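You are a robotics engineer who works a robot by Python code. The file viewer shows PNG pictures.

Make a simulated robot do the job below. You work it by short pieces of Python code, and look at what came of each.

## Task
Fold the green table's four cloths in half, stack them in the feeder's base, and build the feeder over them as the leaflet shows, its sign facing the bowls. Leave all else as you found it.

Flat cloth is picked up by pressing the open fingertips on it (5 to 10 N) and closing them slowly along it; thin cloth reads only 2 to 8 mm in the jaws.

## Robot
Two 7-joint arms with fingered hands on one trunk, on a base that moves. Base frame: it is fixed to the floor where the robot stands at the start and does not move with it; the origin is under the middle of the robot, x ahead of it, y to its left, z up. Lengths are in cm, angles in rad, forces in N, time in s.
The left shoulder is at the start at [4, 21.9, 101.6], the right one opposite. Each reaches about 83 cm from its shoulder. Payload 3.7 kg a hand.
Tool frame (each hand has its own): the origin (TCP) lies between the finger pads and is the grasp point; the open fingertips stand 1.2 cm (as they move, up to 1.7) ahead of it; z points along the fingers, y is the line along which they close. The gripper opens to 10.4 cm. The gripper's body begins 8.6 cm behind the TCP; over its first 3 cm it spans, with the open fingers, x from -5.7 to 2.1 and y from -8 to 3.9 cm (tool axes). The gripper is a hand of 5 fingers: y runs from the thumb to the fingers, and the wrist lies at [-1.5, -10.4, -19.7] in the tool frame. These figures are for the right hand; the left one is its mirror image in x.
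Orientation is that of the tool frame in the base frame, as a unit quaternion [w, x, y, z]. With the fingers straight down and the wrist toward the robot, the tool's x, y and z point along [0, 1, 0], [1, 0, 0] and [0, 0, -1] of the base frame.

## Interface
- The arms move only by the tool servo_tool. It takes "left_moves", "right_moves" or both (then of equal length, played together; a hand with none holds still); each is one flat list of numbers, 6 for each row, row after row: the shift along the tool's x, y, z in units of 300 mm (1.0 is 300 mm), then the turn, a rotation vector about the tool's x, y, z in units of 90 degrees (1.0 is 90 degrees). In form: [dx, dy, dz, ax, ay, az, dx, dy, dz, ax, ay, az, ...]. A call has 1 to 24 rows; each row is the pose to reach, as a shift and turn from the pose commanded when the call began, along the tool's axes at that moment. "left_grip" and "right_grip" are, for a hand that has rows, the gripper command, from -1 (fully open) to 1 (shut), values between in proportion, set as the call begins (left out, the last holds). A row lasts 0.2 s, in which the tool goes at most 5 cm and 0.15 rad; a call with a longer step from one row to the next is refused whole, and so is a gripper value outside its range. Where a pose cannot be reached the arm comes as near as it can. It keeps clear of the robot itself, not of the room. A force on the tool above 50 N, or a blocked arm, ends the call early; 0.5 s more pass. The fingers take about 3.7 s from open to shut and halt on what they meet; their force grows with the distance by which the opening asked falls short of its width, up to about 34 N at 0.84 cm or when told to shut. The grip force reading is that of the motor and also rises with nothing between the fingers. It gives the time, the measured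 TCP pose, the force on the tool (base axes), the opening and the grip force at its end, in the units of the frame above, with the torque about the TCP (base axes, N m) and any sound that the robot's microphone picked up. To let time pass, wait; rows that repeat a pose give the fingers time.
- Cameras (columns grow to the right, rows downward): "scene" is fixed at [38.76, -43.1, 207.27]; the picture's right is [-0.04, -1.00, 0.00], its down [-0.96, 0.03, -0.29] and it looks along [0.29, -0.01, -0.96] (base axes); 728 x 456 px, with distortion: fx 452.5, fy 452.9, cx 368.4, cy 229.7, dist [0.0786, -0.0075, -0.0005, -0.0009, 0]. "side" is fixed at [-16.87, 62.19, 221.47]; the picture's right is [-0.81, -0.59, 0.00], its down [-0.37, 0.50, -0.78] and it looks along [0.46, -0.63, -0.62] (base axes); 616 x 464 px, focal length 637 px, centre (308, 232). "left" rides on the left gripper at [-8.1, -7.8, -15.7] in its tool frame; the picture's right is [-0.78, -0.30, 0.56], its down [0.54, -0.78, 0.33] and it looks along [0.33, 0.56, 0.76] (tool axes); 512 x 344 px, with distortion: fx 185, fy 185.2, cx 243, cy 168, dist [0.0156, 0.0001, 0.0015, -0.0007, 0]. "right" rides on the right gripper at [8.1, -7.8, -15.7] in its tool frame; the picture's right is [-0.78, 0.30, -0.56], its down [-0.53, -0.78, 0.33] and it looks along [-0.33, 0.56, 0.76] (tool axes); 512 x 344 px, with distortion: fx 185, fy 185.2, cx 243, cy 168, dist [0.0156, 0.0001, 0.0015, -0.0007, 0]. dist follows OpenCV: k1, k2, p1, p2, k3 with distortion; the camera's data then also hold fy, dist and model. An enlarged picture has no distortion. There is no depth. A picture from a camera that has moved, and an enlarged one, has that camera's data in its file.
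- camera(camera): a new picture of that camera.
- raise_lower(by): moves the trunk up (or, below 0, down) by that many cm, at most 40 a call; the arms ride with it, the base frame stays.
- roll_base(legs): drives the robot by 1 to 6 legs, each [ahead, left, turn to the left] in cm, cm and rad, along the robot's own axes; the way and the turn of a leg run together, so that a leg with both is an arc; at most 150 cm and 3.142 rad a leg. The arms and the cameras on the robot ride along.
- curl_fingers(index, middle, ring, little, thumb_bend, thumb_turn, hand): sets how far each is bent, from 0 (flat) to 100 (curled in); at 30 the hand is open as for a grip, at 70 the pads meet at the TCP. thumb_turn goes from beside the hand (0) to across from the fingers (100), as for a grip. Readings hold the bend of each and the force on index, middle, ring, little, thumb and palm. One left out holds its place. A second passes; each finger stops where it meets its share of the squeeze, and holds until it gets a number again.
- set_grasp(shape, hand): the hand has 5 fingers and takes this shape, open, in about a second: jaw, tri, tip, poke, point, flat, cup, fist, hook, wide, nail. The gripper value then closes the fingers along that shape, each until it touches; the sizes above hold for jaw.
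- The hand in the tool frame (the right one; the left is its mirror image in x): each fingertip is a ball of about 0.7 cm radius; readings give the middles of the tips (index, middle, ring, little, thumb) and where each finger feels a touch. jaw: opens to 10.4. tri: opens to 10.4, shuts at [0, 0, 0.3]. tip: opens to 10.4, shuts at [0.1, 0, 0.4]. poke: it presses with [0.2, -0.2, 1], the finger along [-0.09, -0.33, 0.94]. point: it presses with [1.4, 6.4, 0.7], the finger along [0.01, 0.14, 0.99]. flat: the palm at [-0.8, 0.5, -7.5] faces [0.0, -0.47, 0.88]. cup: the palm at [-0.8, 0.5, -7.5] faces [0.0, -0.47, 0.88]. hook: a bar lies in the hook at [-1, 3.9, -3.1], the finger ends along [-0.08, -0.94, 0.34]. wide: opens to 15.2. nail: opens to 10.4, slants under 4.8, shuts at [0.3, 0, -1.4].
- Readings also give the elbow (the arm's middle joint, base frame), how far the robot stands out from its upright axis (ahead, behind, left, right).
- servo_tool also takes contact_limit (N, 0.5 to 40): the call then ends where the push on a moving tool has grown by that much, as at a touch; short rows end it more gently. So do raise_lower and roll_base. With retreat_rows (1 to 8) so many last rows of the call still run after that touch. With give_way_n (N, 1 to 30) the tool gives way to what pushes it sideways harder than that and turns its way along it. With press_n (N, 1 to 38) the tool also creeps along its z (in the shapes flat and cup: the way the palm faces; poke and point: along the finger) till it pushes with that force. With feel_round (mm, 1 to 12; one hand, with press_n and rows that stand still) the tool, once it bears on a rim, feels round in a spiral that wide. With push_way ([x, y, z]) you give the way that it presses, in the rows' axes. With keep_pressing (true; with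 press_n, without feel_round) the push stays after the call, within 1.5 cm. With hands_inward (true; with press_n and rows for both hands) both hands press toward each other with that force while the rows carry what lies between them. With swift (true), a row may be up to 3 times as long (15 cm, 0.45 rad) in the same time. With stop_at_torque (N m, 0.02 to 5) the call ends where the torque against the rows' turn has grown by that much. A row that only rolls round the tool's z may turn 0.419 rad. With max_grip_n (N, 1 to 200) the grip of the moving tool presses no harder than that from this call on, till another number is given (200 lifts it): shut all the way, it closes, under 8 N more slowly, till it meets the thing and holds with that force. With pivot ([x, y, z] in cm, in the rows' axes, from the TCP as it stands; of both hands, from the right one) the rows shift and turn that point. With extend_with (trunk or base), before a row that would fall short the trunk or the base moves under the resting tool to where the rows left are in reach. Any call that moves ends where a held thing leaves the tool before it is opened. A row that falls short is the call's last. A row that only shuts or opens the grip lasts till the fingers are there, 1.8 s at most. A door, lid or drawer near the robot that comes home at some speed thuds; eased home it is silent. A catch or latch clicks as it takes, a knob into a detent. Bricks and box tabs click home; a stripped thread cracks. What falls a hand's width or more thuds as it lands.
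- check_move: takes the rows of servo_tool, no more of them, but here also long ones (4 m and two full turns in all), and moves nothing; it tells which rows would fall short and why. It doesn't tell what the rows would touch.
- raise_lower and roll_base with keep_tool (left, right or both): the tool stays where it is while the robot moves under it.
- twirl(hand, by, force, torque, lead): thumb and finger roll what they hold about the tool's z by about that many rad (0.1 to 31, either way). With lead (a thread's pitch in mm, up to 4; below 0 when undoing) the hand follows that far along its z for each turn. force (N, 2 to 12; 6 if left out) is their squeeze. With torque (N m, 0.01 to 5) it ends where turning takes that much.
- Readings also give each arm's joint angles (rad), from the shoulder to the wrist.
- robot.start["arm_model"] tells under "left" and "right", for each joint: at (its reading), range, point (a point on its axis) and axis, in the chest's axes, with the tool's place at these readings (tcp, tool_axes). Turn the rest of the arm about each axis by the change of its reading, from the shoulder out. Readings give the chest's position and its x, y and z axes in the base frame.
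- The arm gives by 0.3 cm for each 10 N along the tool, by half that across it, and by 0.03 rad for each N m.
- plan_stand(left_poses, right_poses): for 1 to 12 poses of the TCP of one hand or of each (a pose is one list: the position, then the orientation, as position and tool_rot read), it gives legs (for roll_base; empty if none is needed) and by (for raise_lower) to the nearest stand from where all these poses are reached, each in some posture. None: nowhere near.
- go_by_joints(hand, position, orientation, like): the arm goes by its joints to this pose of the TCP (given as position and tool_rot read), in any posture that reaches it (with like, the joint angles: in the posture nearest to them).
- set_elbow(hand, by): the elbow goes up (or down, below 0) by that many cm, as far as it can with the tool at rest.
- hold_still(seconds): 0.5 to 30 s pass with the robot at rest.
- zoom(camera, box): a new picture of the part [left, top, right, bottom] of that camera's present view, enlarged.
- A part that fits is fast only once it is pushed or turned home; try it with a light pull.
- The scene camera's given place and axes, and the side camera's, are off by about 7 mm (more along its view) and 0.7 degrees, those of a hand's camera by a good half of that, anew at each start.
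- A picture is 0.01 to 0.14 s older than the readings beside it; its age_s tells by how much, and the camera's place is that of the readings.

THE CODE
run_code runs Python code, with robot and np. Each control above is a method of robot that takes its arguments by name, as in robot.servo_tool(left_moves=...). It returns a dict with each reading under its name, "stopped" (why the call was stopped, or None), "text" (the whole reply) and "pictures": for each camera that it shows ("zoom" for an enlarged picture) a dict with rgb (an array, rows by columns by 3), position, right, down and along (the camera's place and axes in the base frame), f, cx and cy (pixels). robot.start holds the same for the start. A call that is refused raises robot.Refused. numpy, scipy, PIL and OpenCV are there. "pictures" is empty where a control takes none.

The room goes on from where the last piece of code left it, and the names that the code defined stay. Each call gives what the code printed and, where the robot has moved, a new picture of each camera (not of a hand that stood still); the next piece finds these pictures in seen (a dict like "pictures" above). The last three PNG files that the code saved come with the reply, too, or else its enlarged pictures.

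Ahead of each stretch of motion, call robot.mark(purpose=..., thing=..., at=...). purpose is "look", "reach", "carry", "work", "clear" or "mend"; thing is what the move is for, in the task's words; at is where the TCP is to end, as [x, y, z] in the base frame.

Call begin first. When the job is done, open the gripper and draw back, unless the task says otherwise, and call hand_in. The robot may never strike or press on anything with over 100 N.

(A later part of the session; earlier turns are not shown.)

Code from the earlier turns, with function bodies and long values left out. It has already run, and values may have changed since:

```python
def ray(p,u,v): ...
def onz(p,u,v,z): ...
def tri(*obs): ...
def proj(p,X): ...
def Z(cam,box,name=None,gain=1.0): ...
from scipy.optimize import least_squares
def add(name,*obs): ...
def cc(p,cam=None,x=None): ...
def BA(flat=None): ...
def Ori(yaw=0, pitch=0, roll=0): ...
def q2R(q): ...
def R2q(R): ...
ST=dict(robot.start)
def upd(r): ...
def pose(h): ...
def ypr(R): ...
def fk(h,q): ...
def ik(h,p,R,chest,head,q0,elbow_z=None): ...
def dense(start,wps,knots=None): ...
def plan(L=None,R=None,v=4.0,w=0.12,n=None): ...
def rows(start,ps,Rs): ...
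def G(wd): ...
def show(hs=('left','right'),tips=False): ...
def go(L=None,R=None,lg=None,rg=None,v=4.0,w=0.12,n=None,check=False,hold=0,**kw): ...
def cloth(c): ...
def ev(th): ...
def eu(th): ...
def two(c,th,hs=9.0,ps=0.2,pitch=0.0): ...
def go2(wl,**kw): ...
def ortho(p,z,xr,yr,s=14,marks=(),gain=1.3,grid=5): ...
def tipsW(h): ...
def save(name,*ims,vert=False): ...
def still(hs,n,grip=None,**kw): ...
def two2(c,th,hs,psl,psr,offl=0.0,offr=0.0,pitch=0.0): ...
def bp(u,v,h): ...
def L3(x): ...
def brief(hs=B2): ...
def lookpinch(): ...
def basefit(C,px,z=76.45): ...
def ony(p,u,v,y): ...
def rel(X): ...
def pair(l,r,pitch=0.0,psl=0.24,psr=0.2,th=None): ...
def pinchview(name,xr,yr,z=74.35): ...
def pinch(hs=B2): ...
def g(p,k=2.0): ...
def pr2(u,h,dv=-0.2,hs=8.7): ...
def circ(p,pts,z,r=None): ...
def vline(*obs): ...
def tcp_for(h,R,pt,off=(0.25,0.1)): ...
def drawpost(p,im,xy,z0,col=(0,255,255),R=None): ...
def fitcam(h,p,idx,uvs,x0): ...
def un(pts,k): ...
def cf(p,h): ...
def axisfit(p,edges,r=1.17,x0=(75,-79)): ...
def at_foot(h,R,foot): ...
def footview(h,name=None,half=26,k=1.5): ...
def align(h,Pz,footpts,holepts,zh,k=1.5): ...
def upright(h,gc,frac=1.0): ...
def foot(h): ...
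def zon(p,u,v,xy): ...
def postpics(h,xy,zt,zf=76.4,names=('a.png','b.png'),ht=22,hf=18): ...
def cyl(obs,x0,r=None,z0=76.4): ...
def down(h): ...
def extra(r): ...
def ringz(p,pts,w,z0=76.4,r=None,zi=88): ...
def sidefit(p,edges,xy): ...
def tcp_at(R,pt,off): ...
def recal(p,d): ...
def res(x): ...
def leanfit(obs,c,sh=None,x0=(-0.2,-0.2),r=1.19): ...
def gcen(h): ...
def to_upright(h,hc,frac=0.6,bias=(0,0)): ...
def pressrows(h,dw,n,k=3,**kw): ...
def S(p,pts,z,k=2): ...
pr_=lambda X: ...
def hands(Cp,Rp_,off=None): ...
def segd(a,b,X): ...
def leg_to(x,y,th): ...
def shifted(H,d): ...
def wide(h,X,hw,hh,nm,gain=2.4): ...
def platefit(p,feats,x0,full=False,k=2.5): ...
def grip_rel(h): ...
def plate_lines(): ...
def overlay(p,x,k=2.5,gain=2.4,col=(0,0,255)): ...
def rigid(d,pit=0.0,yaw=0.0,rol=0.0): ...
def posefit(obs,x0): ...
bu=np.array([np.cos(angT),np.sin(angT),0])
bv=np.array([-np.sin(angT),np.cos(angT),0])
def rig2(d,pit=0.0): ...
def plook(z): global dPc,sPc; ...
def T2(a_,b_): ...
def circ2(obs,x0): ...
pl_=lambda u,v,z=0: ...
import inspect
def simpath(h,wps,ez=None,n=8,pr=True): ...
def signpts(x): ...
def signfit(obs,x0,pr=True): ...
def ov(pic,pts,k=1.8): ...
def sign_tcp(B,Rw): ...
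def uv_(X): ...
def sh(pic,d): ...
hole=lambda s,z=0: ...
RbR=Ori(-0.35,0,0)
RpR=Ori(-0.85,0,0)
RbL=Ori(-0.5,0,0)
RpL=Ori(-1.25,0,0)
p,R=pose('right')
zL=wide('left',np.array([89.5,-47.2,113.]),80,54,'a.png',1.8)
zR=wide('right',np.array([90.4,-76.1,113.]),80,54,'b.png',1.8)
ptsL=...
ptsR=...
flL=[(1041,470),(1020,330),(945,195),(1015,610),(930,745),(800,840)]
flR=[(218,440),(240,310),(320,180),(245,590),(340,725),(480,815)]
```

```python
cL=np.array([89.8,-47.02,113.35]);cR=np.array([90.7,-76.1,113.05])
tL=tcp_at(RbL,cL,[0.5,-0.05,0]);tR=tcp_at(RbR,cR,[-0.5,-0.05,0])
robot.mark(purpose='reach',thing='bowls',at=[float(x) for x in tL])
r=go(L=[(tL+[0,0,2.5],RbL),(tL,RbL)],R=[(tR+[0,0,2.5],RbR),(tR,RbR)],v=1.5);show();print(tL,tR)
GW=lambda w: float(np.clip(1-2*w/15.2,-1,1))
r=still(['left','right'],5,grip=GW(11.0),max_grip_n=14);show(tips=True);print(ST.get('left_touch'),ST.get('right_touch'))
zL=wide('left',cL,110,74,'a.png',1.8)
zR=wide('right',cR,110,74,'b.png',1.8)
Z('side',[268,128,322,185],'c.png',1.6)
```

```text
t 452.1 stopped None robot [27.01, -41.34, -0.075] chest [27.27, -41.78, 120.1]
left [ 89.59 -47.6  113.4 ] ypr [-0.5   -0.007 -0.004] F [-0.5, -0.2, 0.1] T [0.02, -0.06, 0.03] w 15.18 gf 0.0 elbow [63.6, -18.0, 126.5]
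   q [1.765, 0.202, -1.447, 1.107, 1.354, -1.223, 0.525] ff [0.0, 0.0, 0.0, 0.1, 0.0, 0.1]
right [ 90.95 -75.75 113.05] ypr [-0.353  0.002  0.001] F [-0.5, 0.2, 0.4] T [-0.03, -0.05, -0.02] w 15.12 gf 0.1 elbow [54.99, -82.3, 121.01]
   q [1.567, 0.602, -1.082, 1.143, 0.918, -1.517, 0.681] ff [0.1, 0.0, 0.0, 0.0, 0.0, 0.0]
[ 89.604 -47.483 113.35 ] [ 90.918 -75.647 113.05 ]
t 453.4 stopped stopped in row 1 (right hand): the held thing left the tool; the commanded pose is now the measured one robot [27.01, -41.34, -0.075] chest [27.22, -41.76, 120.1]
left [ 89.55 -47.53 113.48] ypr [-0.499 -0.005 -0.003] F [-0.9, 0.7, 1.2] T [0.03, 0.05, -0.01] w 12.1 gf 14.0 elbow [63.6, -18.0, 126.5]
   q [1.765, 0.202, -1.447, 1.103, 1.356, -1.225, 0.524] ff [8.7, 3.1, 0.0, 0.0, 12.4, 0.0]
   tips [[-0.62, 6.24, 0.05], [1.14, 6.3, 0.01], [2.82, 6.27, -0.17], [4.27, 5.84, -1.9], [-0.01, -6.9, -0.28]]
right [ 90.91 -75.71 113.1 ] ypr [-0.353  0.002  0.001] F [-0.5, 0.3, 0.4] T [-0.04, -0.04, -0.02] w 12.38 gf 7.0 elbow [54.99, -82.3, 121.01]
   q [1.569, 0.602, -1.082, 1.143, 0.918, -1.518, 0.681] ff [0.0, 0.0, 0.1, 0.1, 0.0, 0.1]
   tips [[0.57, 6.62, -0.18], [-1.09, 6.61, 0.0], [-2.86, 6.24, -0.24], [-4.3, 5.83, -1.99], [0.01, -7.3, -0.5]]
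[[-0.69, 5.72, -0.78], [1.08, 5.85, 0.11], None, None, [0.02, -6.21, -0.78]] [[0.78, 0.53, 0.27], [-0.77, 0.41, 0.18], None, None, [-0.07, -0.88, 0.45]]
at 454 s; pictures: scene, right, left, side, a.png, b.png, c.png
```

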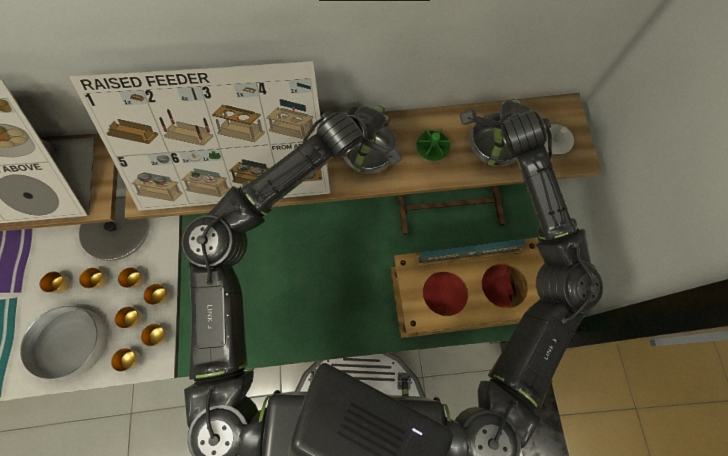

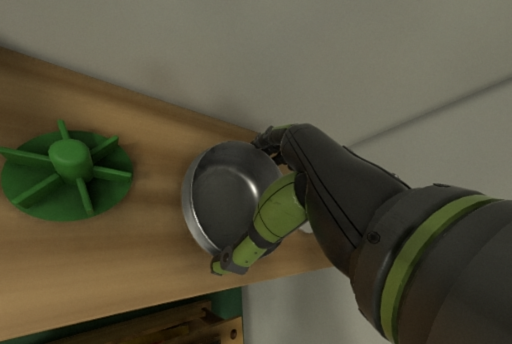

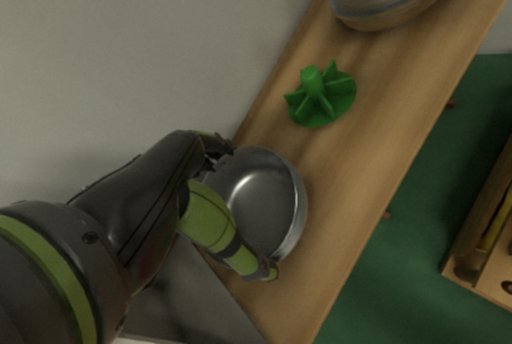

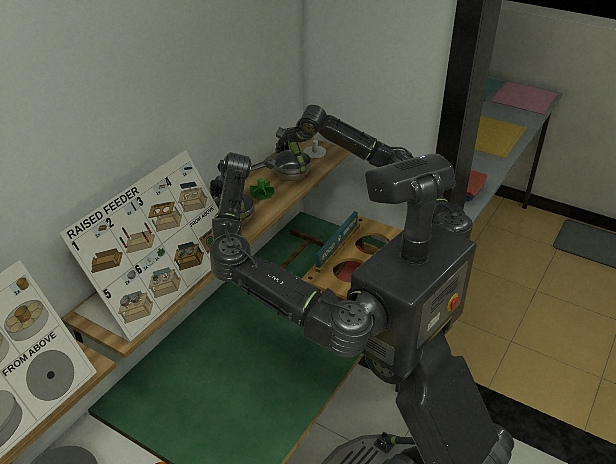

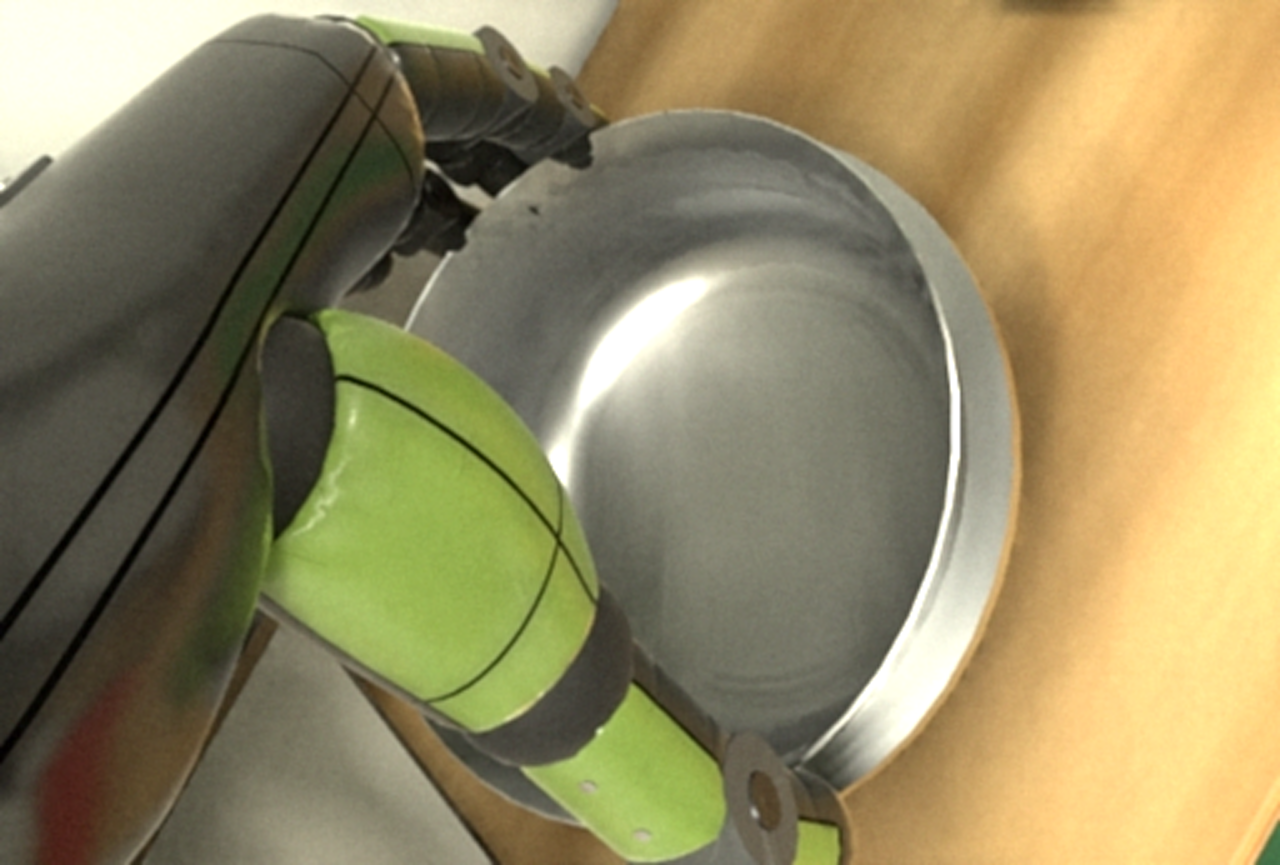

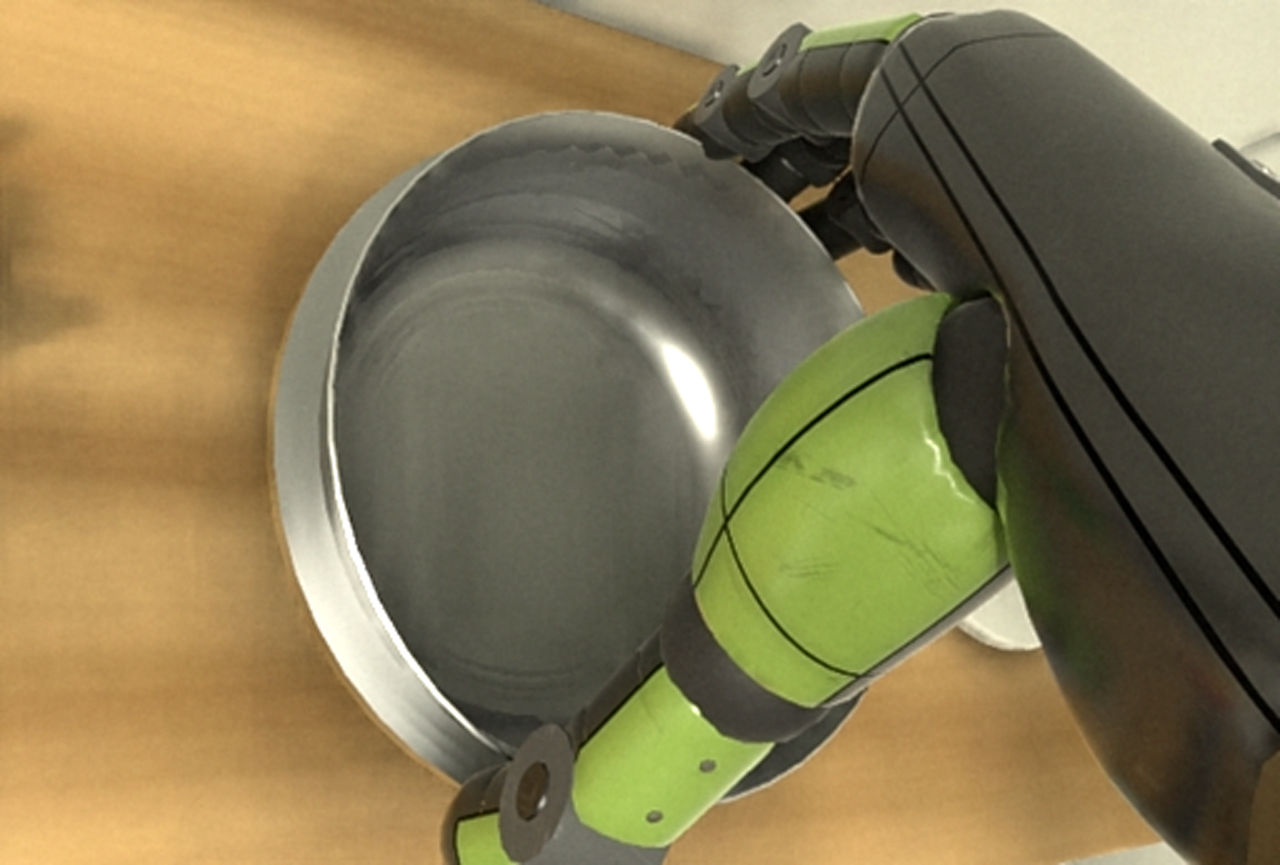

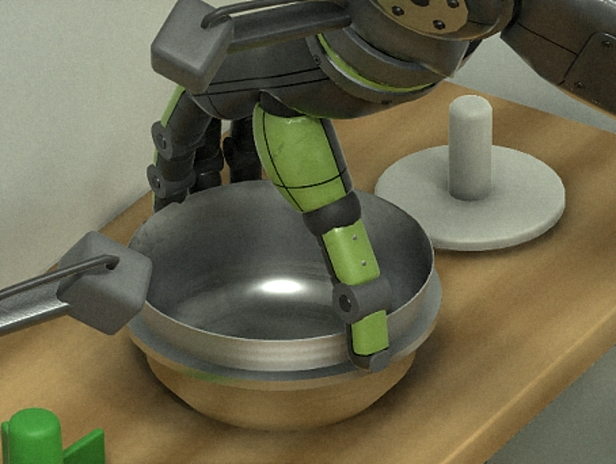

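```python
r=still(['right'],4,grip=GW(10.9),max_grip_n=14);show(tips=True);print(r.get('left_touch'),r.get('right_touch'))
zR=wide('right',cR,110,74,'b.png',1.8)
Z('side',[268,128,322,185],'c.png',1.6)
```

```text
t 454.6 stopped None robot [27.01, -41.34, -0.075] chest [27.24, -41.78, 120.09]
left [ 89.59 -47.57 113.52] ypr [-0.5   -0.009 -0.005] F [0.1, 0.0, 1.4] T [-0.1, -0.07, 0.0] w 11.6 gf 13.6 elbow [63.6, -18.0, 126.5]
   q [1.765, 0.202, -1.445, 1.103, 1.354, -1.222, 0.524] ff [11.2, 4.7, 1.9, 0.0, 16.6, 0.1]
   tips [[-0.62, 6.24, 0.05], [1.09, 6.18, 0.22], [2.61, 5.81, 0.07], [4.31, 5.66, -1.83], [-0.12, -6.82, -0.28]]
right [ 90.87 -75.74 113.21] ypr [-0.353  0.004  0.001] F [-1.6, 0.5, 2.9] T [0.02, 0.07, -0.02] w 11.5 gf 13.7 elbow [54.99, -82.3, 121.11]
   q [1.571, 0.599, -1.08, 1.134, 0.922, -1.52, 0.675] ff [11.4, 4.5, 2.9, 0.1, 19.7, 0.1]
   tips [[0.57, 6.63, -0.04], [-1.1, 6.41, 0.11], [-2.86, 6.17, -0.07], [-4.29, 5.66, -1.92], [0.12, -6.38, -0.08]]
[[-0.61, 5.74, -0.77], [1.09, 5.65, 0.21], [2.59, 5.36, -0.59], None, [-0.08, -6.3, -0.87]] [[0.6, 6.15, -0.72], [-1.01, 5.94, -0.01], [-2.44, 5.8, -0.74], None, [0.04, -5.93, -0.75]]
at 455 s; pictures: scene, right, side, b.png, c.png
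```

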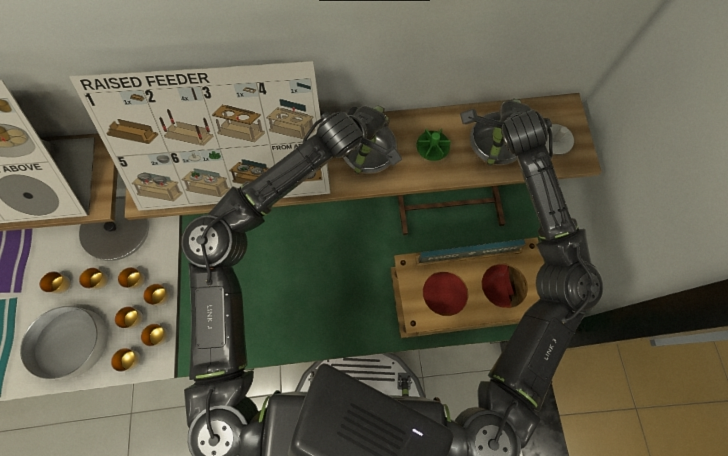

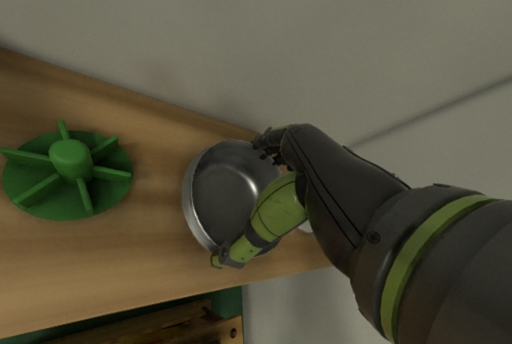

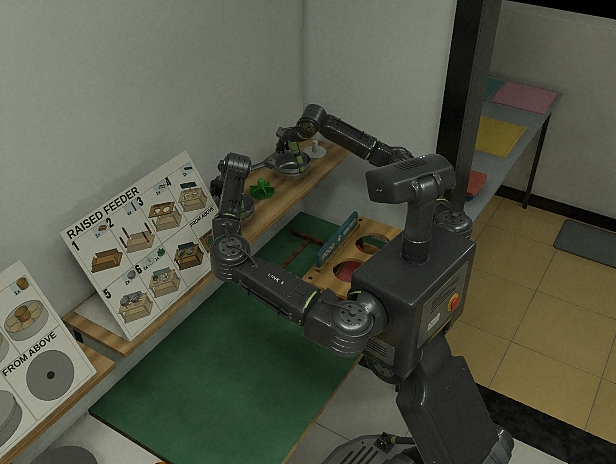

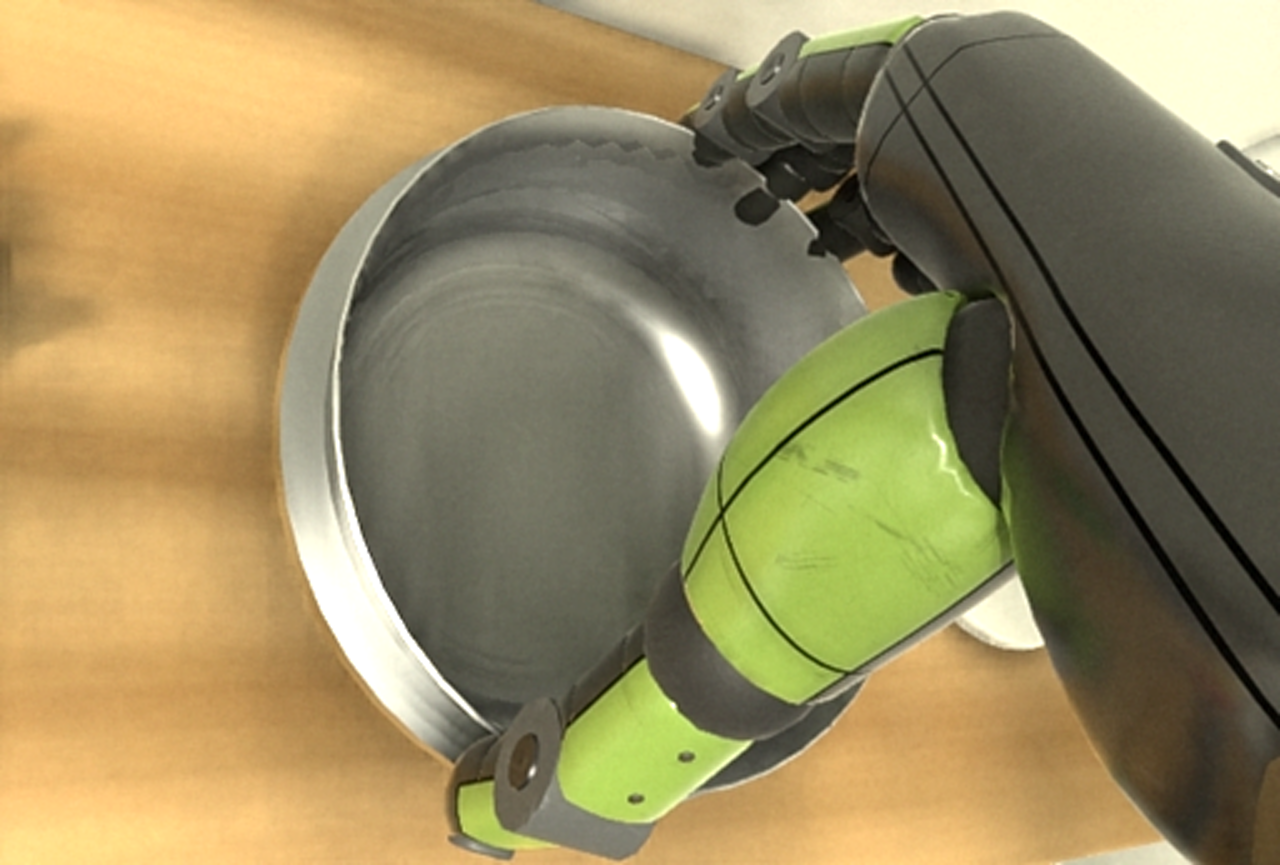

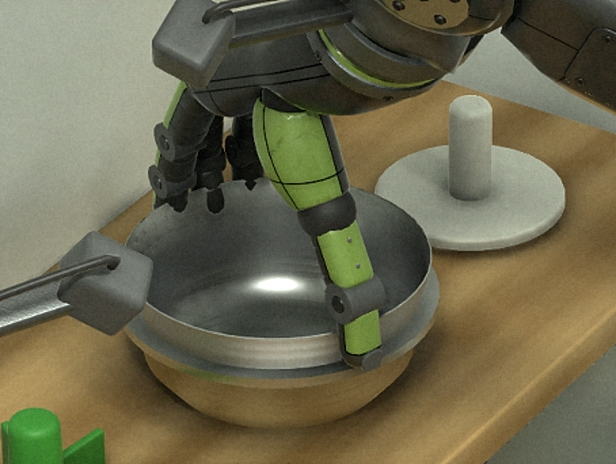

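```python
offL=np.array([-0.5,-0.55,0.25])
bowlL_t=np.array([0.5,-0.3,0])
tl=tcp_at(RpL,hole(1,6.6)+offL,bowlL_t)
robot.mark(purpose='carry',thing='left bowl',at=[float(x) for x in tl-[0,0,5.5]])
p,R=pose('left')
r=go(L=[(p+[-0.2,0,2.2],R),(np.array([84,-48.8,117.]),Ori(-0.58,0,0)),(np.array([72,-54,115.]),Ori(-0.85,0,0)),(np.array([62,-62.5,106.5]),Ori(-1.2,0,0)),(tl+[0,0,3],RpL),(tl,RpL)],v=3.0,w=0.09);show(('left',),True);print(r.get('left_touch'))
p,R=pose('left')
zL=wide('left',p+[0,0,-3],110,74,'a.png',1.8)
sS=cc(Z('scene',[395,235,555,335],'b.png',1.7),'scene');dS=cc(Z('side',[300,215,400,295],'c.png',2.0),'side')
```

```text
t 459.8 stopped None robot [27.01, -41.34, -0.075] chest [27.17, -41.86, 119.94]
left [ 58.82 -65.88  97.69] ypr [-1.247  0.004  0.003] F [-0.2, 0.2, -0.6] T [-0.01, -0.02, 0.02] w 11.74 gf 13.5 elbow [63.49, -26.91, 118.9]
   q [1.539, -0.077, -1.62, 1.724, 1.103, -1.03, 0.759] ff [13.1, 3.5, 1.9, 0.1, 18.4, 0.0]
   tips [[-0.62, 6.08, 0.0], [1.07, 6.08, 0.21], [2.69, 5.78, 0.08], [4.31, 5.66, -1.83], [-0.02, -6.87, -0.36]]
[[-0.62, 5.61, -0.67], [1.14, 5.61, 0.2], [2.64, 5.29, -0.65], None, [-0.09, -6.27, -0.89]]
at 460 s; pictures: scene, left, side, a.png, b.png, c.png
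```

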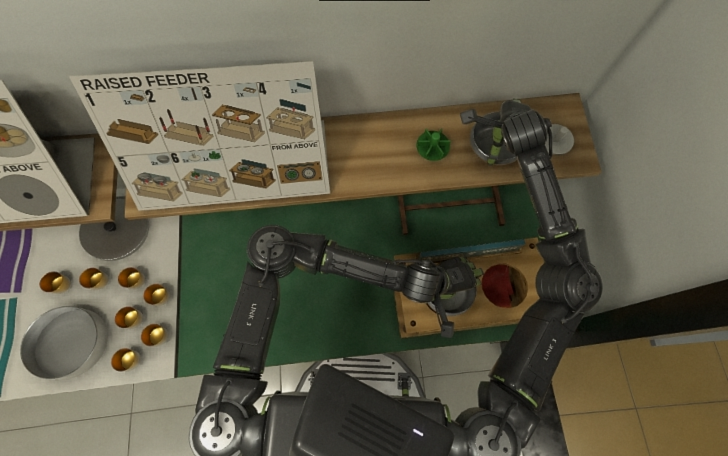

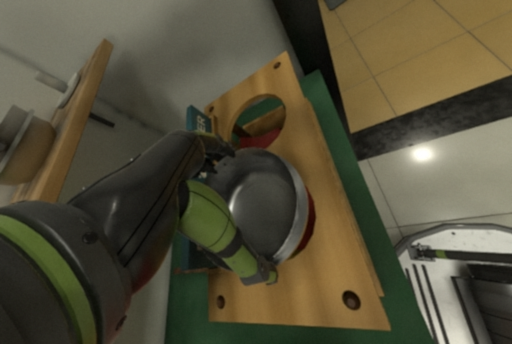

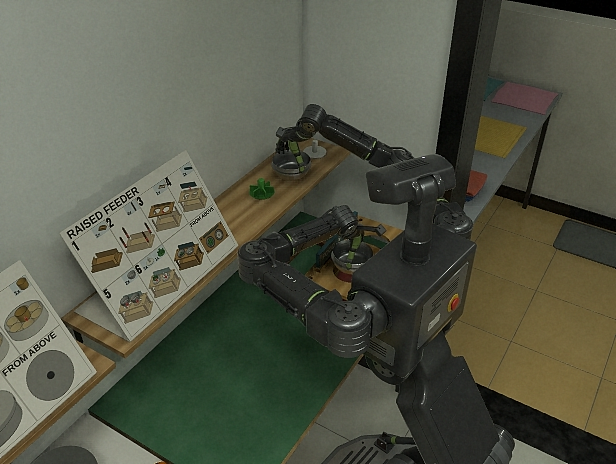

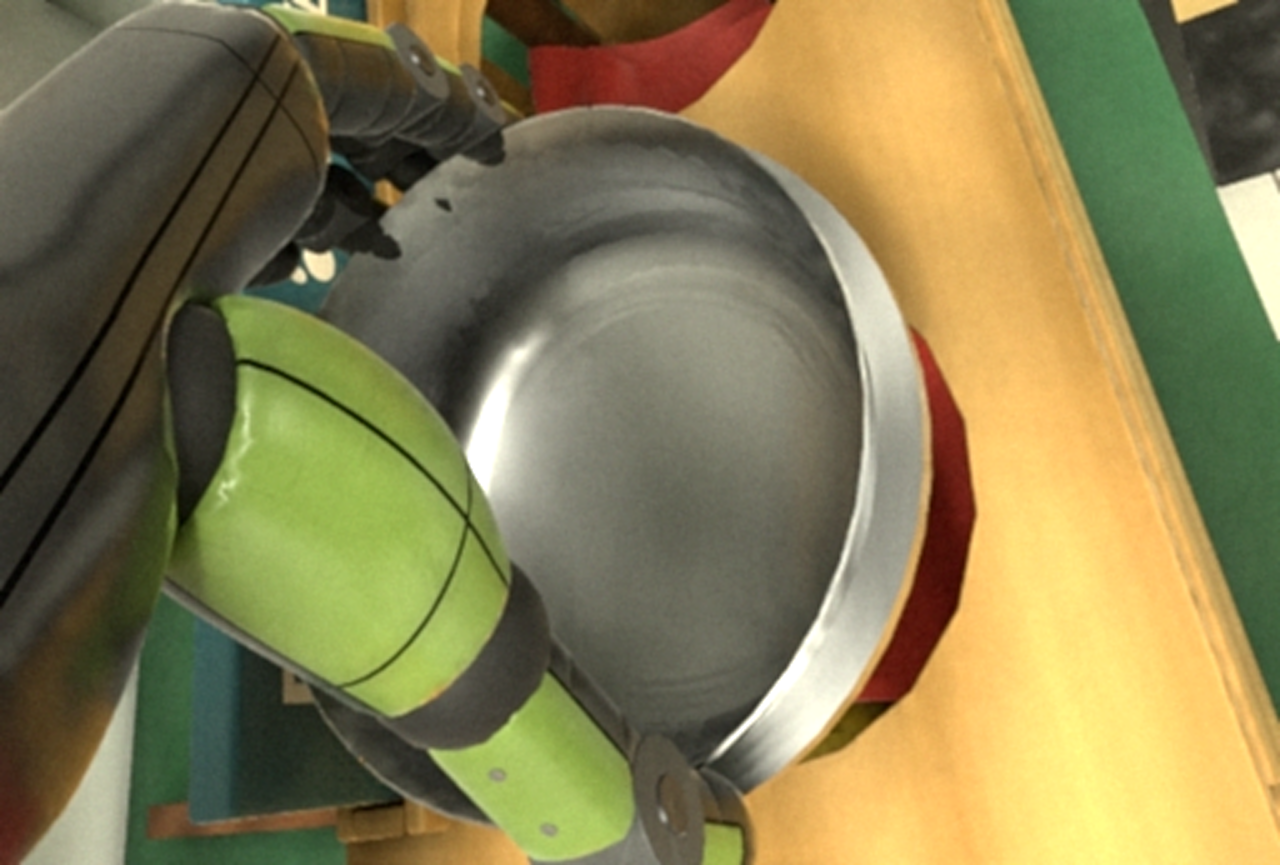

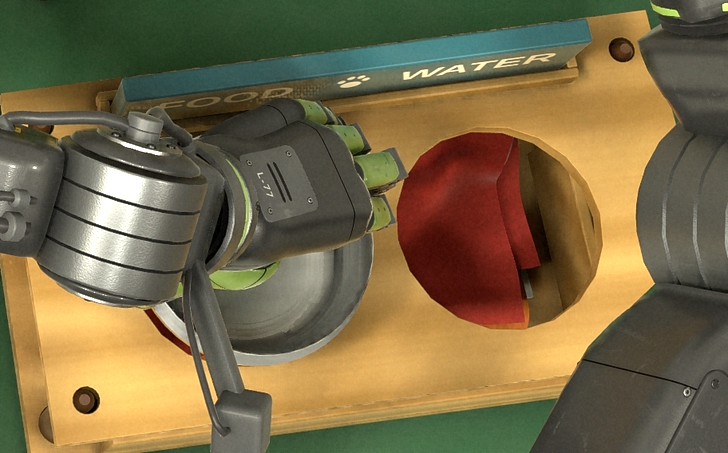

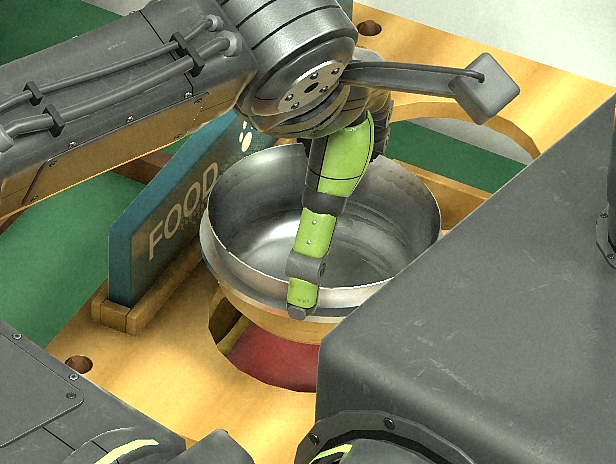

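```python
rim=[(610,105),(500,128),(400,205),(325,305),(740,148),(825,245),(862,380),(860,500),(825,620),(775,700),(715,760)]
for z in (98.4,98.55,98.7): x,e=circ(zL,un(rim,2.5),z);print(z,x,e,uv_(np.array([x[0],x[1],z])))
hv=[(912,328),(963,420),(977,512),(957,610),(912,692),(850,745)]
for z in (91.0,91.2,91.4): x,e=circ(zL,un(hv,2.5),z,5.8);print('hole',z,x,e,uv_(np.array([x[0],x[1],z])))
# fixed cameras
def c2(obs,x0):
    def res(x):
        o_=[]
        for p_,pp in obs:
            X=S(p_,pp,x[2],1);o_+=list(np.linalg.norm(X[:,:2]-x[:2],axis=1)-6.07)
        return o_
    s=least_squares(res,x0);print(np.round(s.fun,2));return s.x
x=c2([(dS,[(207,205),(220,178),(255,152),(395,163),(430,190),(441,222),(215,243),(250,272),(345,287),(385,281)]),(sS,[(372,255),(365,292),(335,330),(300,348),(255,353)])],[59.5,-65,98.5]);print(x,uv_(x))
hr=[(398,228),(410,175),(440,143),(485,127),(540,137),(585,170),(604,225),(590,280),(550,318),(495,330),(440,310),(408,270)]
x,e=circ(sS,hr,90.9);print('right hole',x,e,uv_(np.array([x[0],x[1],90.9])))
x,e=circ(dS,[(208,320),(217,350),(245,377),(290,391),(212,300)],90.9,5.76);print('left hole',x,e,uv_(np.array([x[0],x[1],90.9])))
```

```text
98.4 [ 59.068 -65.397   6.002] 0.08936152837748956 [-2.33  7.17  7.5 ]
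98.55 [ 58.965 -65.352   5.942] 0.08847744794027612 [-2.43  7.22  7.65]
98.7 [ 58.861 -65.307   5.883] 0.08759336755714386 [-2.53  7.28  7.8 ]
hole 91.0 [ 59.223 -65.344   1.2  ] 0.018178489857827884 [-2.17  7.21  0.1 ]
hole 91.2 [ 59.185 -65.323   1.2  ] 0.02362458643716625 [-2.21  7.23  0.3 ]
hole 91.4 [ 59.147 -65.301   1.2  ] 0.03219332372493344 [-2.24  7.26  0.5 ]
[-0.03 -0.04  0.05 -0.23 -0.    0.08  0.05  0.   -0.21  0.01 -0.07  0.08  0.07  0.02  0.01]
[ 59.856 -65.014  98.142] [-1.51  7.48  7.24]
right hole [ 61.327 -80.083   5.78 ] 0.2598786493332996 [-1.46 -7.66  0.  ]
left hole [ 59.78  -64.748   1.2  ] 0.0972049272632276 [-1.56  7.75  0.  ]
at 460 s; pictures: none, as the robot has not moved
```

```python
p,R=pose('left');d=0.04*bu+0.1*bv
r=go(L=[(p+d+[0,0,-2.0],R),(p+d+[0,0,-5.9],R)],v=0.5,contact_limit=3);show(('left',),True);print(r.get('left_touch'))
p2,R=pose('left');print(p2-p)
zL=wide('left',p2+[0,0,-1],110,74,'a.png',1.6)
sS=cc(Z('scene',[395,235,555,335],'b.png',1.7),'scene');dS=cc(Z('side',[320,245,375,290],'c.png',2.0),'side')
```

```text
STOPPED stopped in row 14 (left hand): the force on the tool changed by as much as was asked; the commanded pose now lies on the row's line, as far along as the tool got
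t 463.0 stopped stopped in row 14 (left hand): the force on the tool changed by as much as was asked; the commanded pose now lies on the row's line, as far along as the tool got robot [27.01, -41.34, -0.075] chest [27.17, -41.87, 120.07]
left [ 58.81 -65.86  92.58] ypr [-1.247  0.     0.   ] F [-0.3, 0.2, -0.1] T [-0.1, -0.07, 0.03] w 11.78 gf 13.5 elbow [62.7, -26.59, 112.7]
   q [1.337, -0.068, -1.611, 1.698, 0.932, -1.058, 0.705] ff [13.0, 3.3, 2.2, 0.1, 17.7, 0.0]
   tips [[-0.62, 6.08, 0.0], [1.07, 6.08, 0.21], [2.69, 5.78, 0.08], [4.31, 5.66, -1.83], [-0.02, -6.87, -0.36]]
[[-0.53, 5.53, -0.7], [1.06, 5.64, 0.17], [2.57, 5.23, -0.64], None, [-0.06, -6.48, -0.84]]
[-0.01  0.02 -5.11]
at 463 s; pictures: scene, left, side, a.png, b.png, c.png
```

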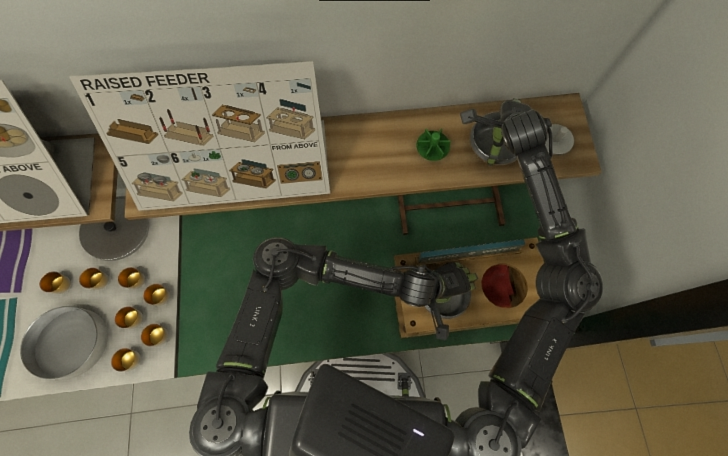

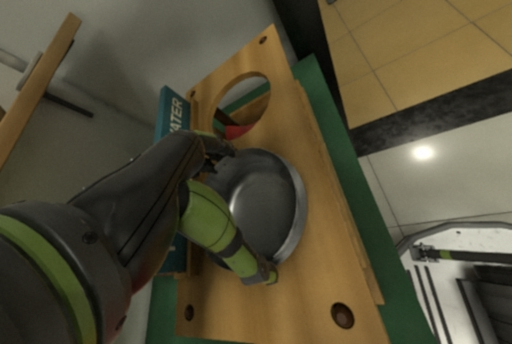

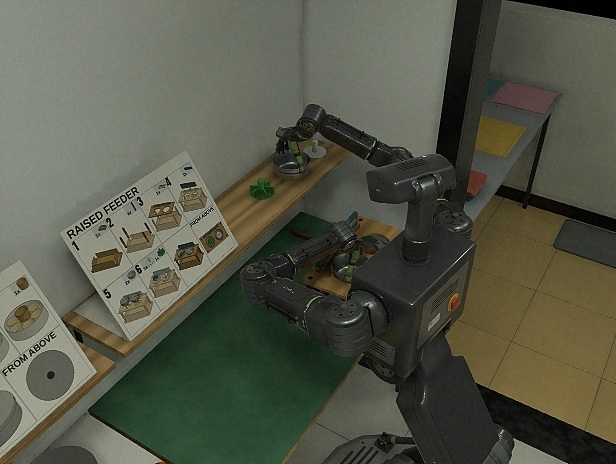

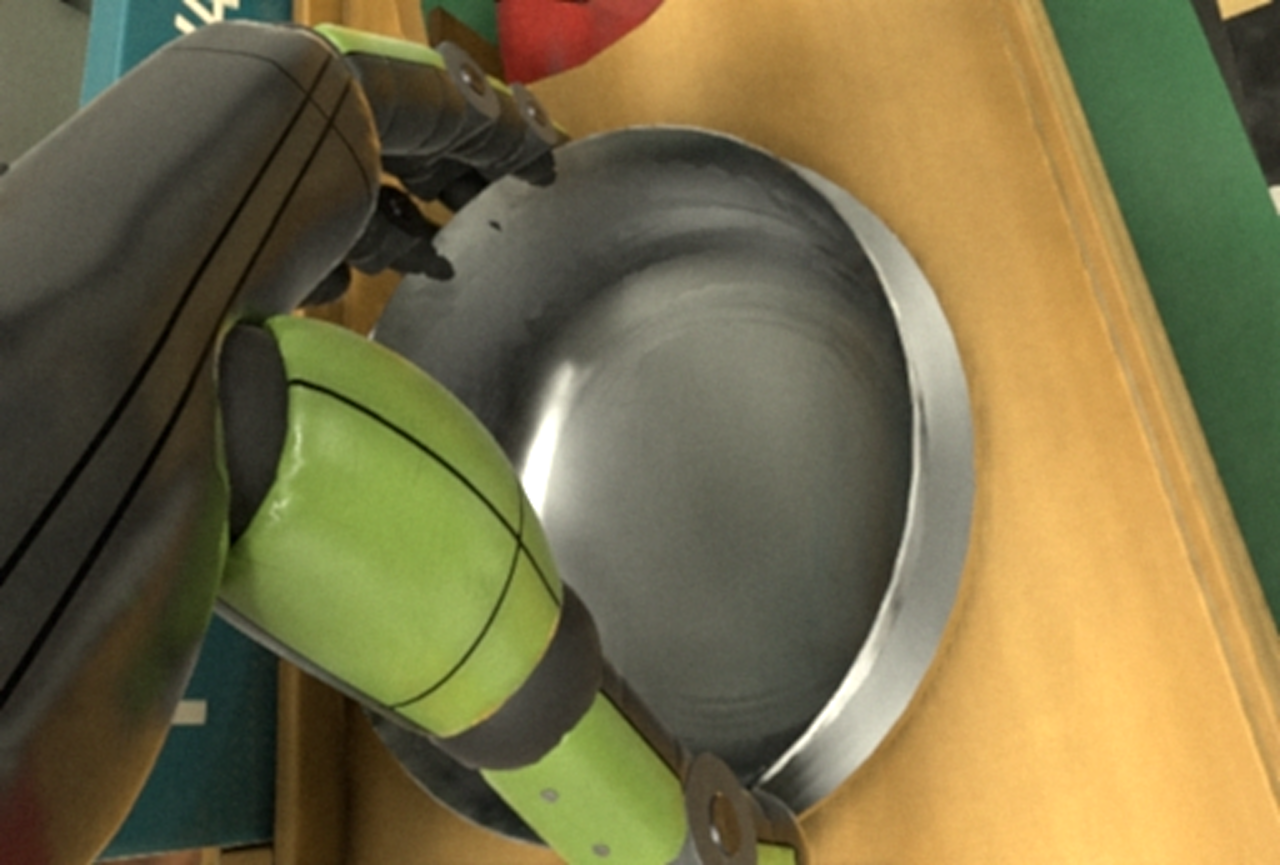

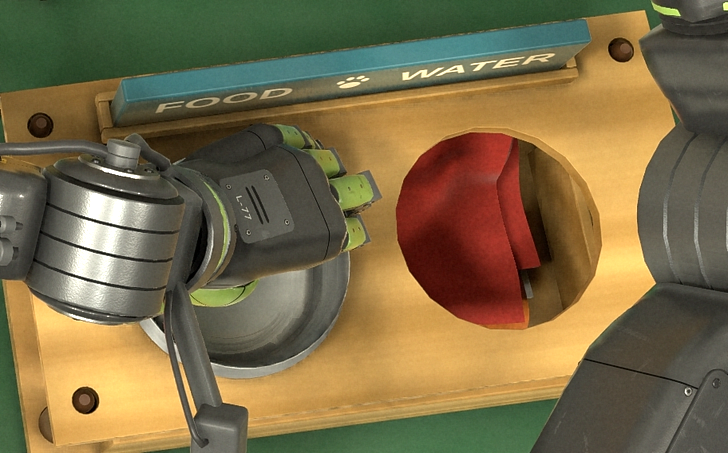

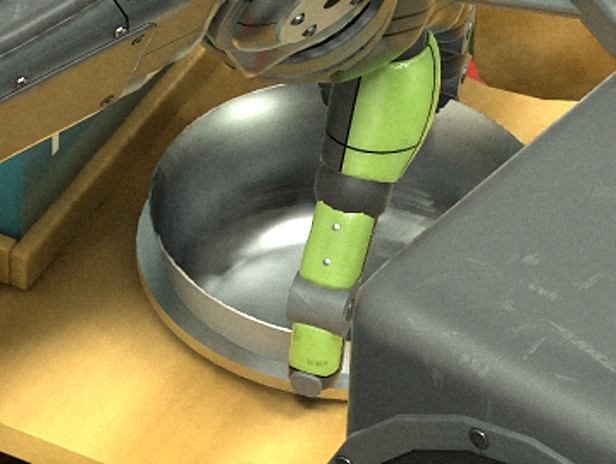

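```python
p,R=pose('left')
robot.mark(purpose='clear',thing='left bowl',at=[float(x) for x in p+[0,0,4]])
r=still(['left'],2,grip=GW(14.6));show(('left',),True)
zL=wide('left',p+[0,0,-1],110,74,'a.png',1.6);dS=cc(Z('side',[320,245,375,290],'c.png',2.0),'side')
offR=np.array([-0.3,-0.2,-0.05]);bowlR_t=np.array([-0.55,0.1,0])
hR=np.array([61.33,-80.0,90.9])
tr=tcp_at(RpR,hR+[0,0,6.6]+offR,bowlR_t)
RgL=Ori(-0.6,-0.06,0)
pR_,RR_=pose('right')
wL=[(p+[0,0,3.5],R),(np.array([60.5,-60,103.]),Ori(-1.1,0,0)),(np.array([68,-51.5,113.]),Ori(-0.8,-0.03,0)),(np.array([80,-52,120.]),RgL),(np.array([87.5,-58,120.]),RgL),(np.array([90.6,-61.7,118.5]),RgL)]
wR=[(pR_+[-0.2,0,2.2],RR_),(np.array([88,-76,116.3]),Ori(-0.37,0,0)),(np.array([82,-76.7,116.5]),Ori(-0.43,-0.02,0)),(np.array([72.5,-77.8,114.5]),Ori(-0.58,-0.06,0)),(np.array([62.5,-79.6,104.5]),Ori(-0.82,-0.02,0)),(tr,RpR)]
r=go(L=wL,R=wR,check=True,v=3.0,w=0.09)
```

```text
t 464.3 stopped None robot [27.01, -41.34, -0.075] chest [27.17, -41.87, 120.08]
left [ 58.8  -65.84  92.56] ypr [-1.245  0.002  0.002] F [-0.6, 0.2, 0.0] T [-0.05, -0.07, 0.03] w 14.64 gf 0.1 elbow [62.7, -26.59, 112.7]
   q [1.337, -0.07, -1.611, 1.698, 0.932, -1.059, 0.705] ff [0.0, 0.0, 0.1, 0.0, 0.0, 0.0]
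   tips [[-0.6, 7.9, -1.22], [1.14, 7.93, -1.15], [2.74, 7.97, -1.38], [4.44, 7.46, -3.43], [0.09, -8.1, -1.2]]
27 rows; left hand would fall short: row 23, 24 (row 23: joint 2 at its end (1 is at the shoulder); short by 1.0 cm and 0.0 rad; no clear posture reaches the last pose from here; it does with the base 10.0 cm ahead and 0.0 to the left; it does with the tool turned by [0.087, -0.506, 0.017] rad about the base axes; with extend_with the robot looks for a place from which the rows are in reach)
left fingertips at the last pose, as now bent (base frame): [[96.8, -66.7, 120.0], [97.8, -65.4, 119.9], [98.7, -64.1, 120.2], [99.2, -62.2, 122.1], [83.9, -57.2, 119.1]]
right fingertips at the last pose, as now bent (base frame): [[66.1, -84.3, 97.5], [64.8, -85.3, 97.3], [63.3, -86.2, 97.4], [61.9, -86.9, 99.3], [57.1, -74.9, 97.5]]
at 464 s; pictures: scene, left, side, a.png, c.png
```

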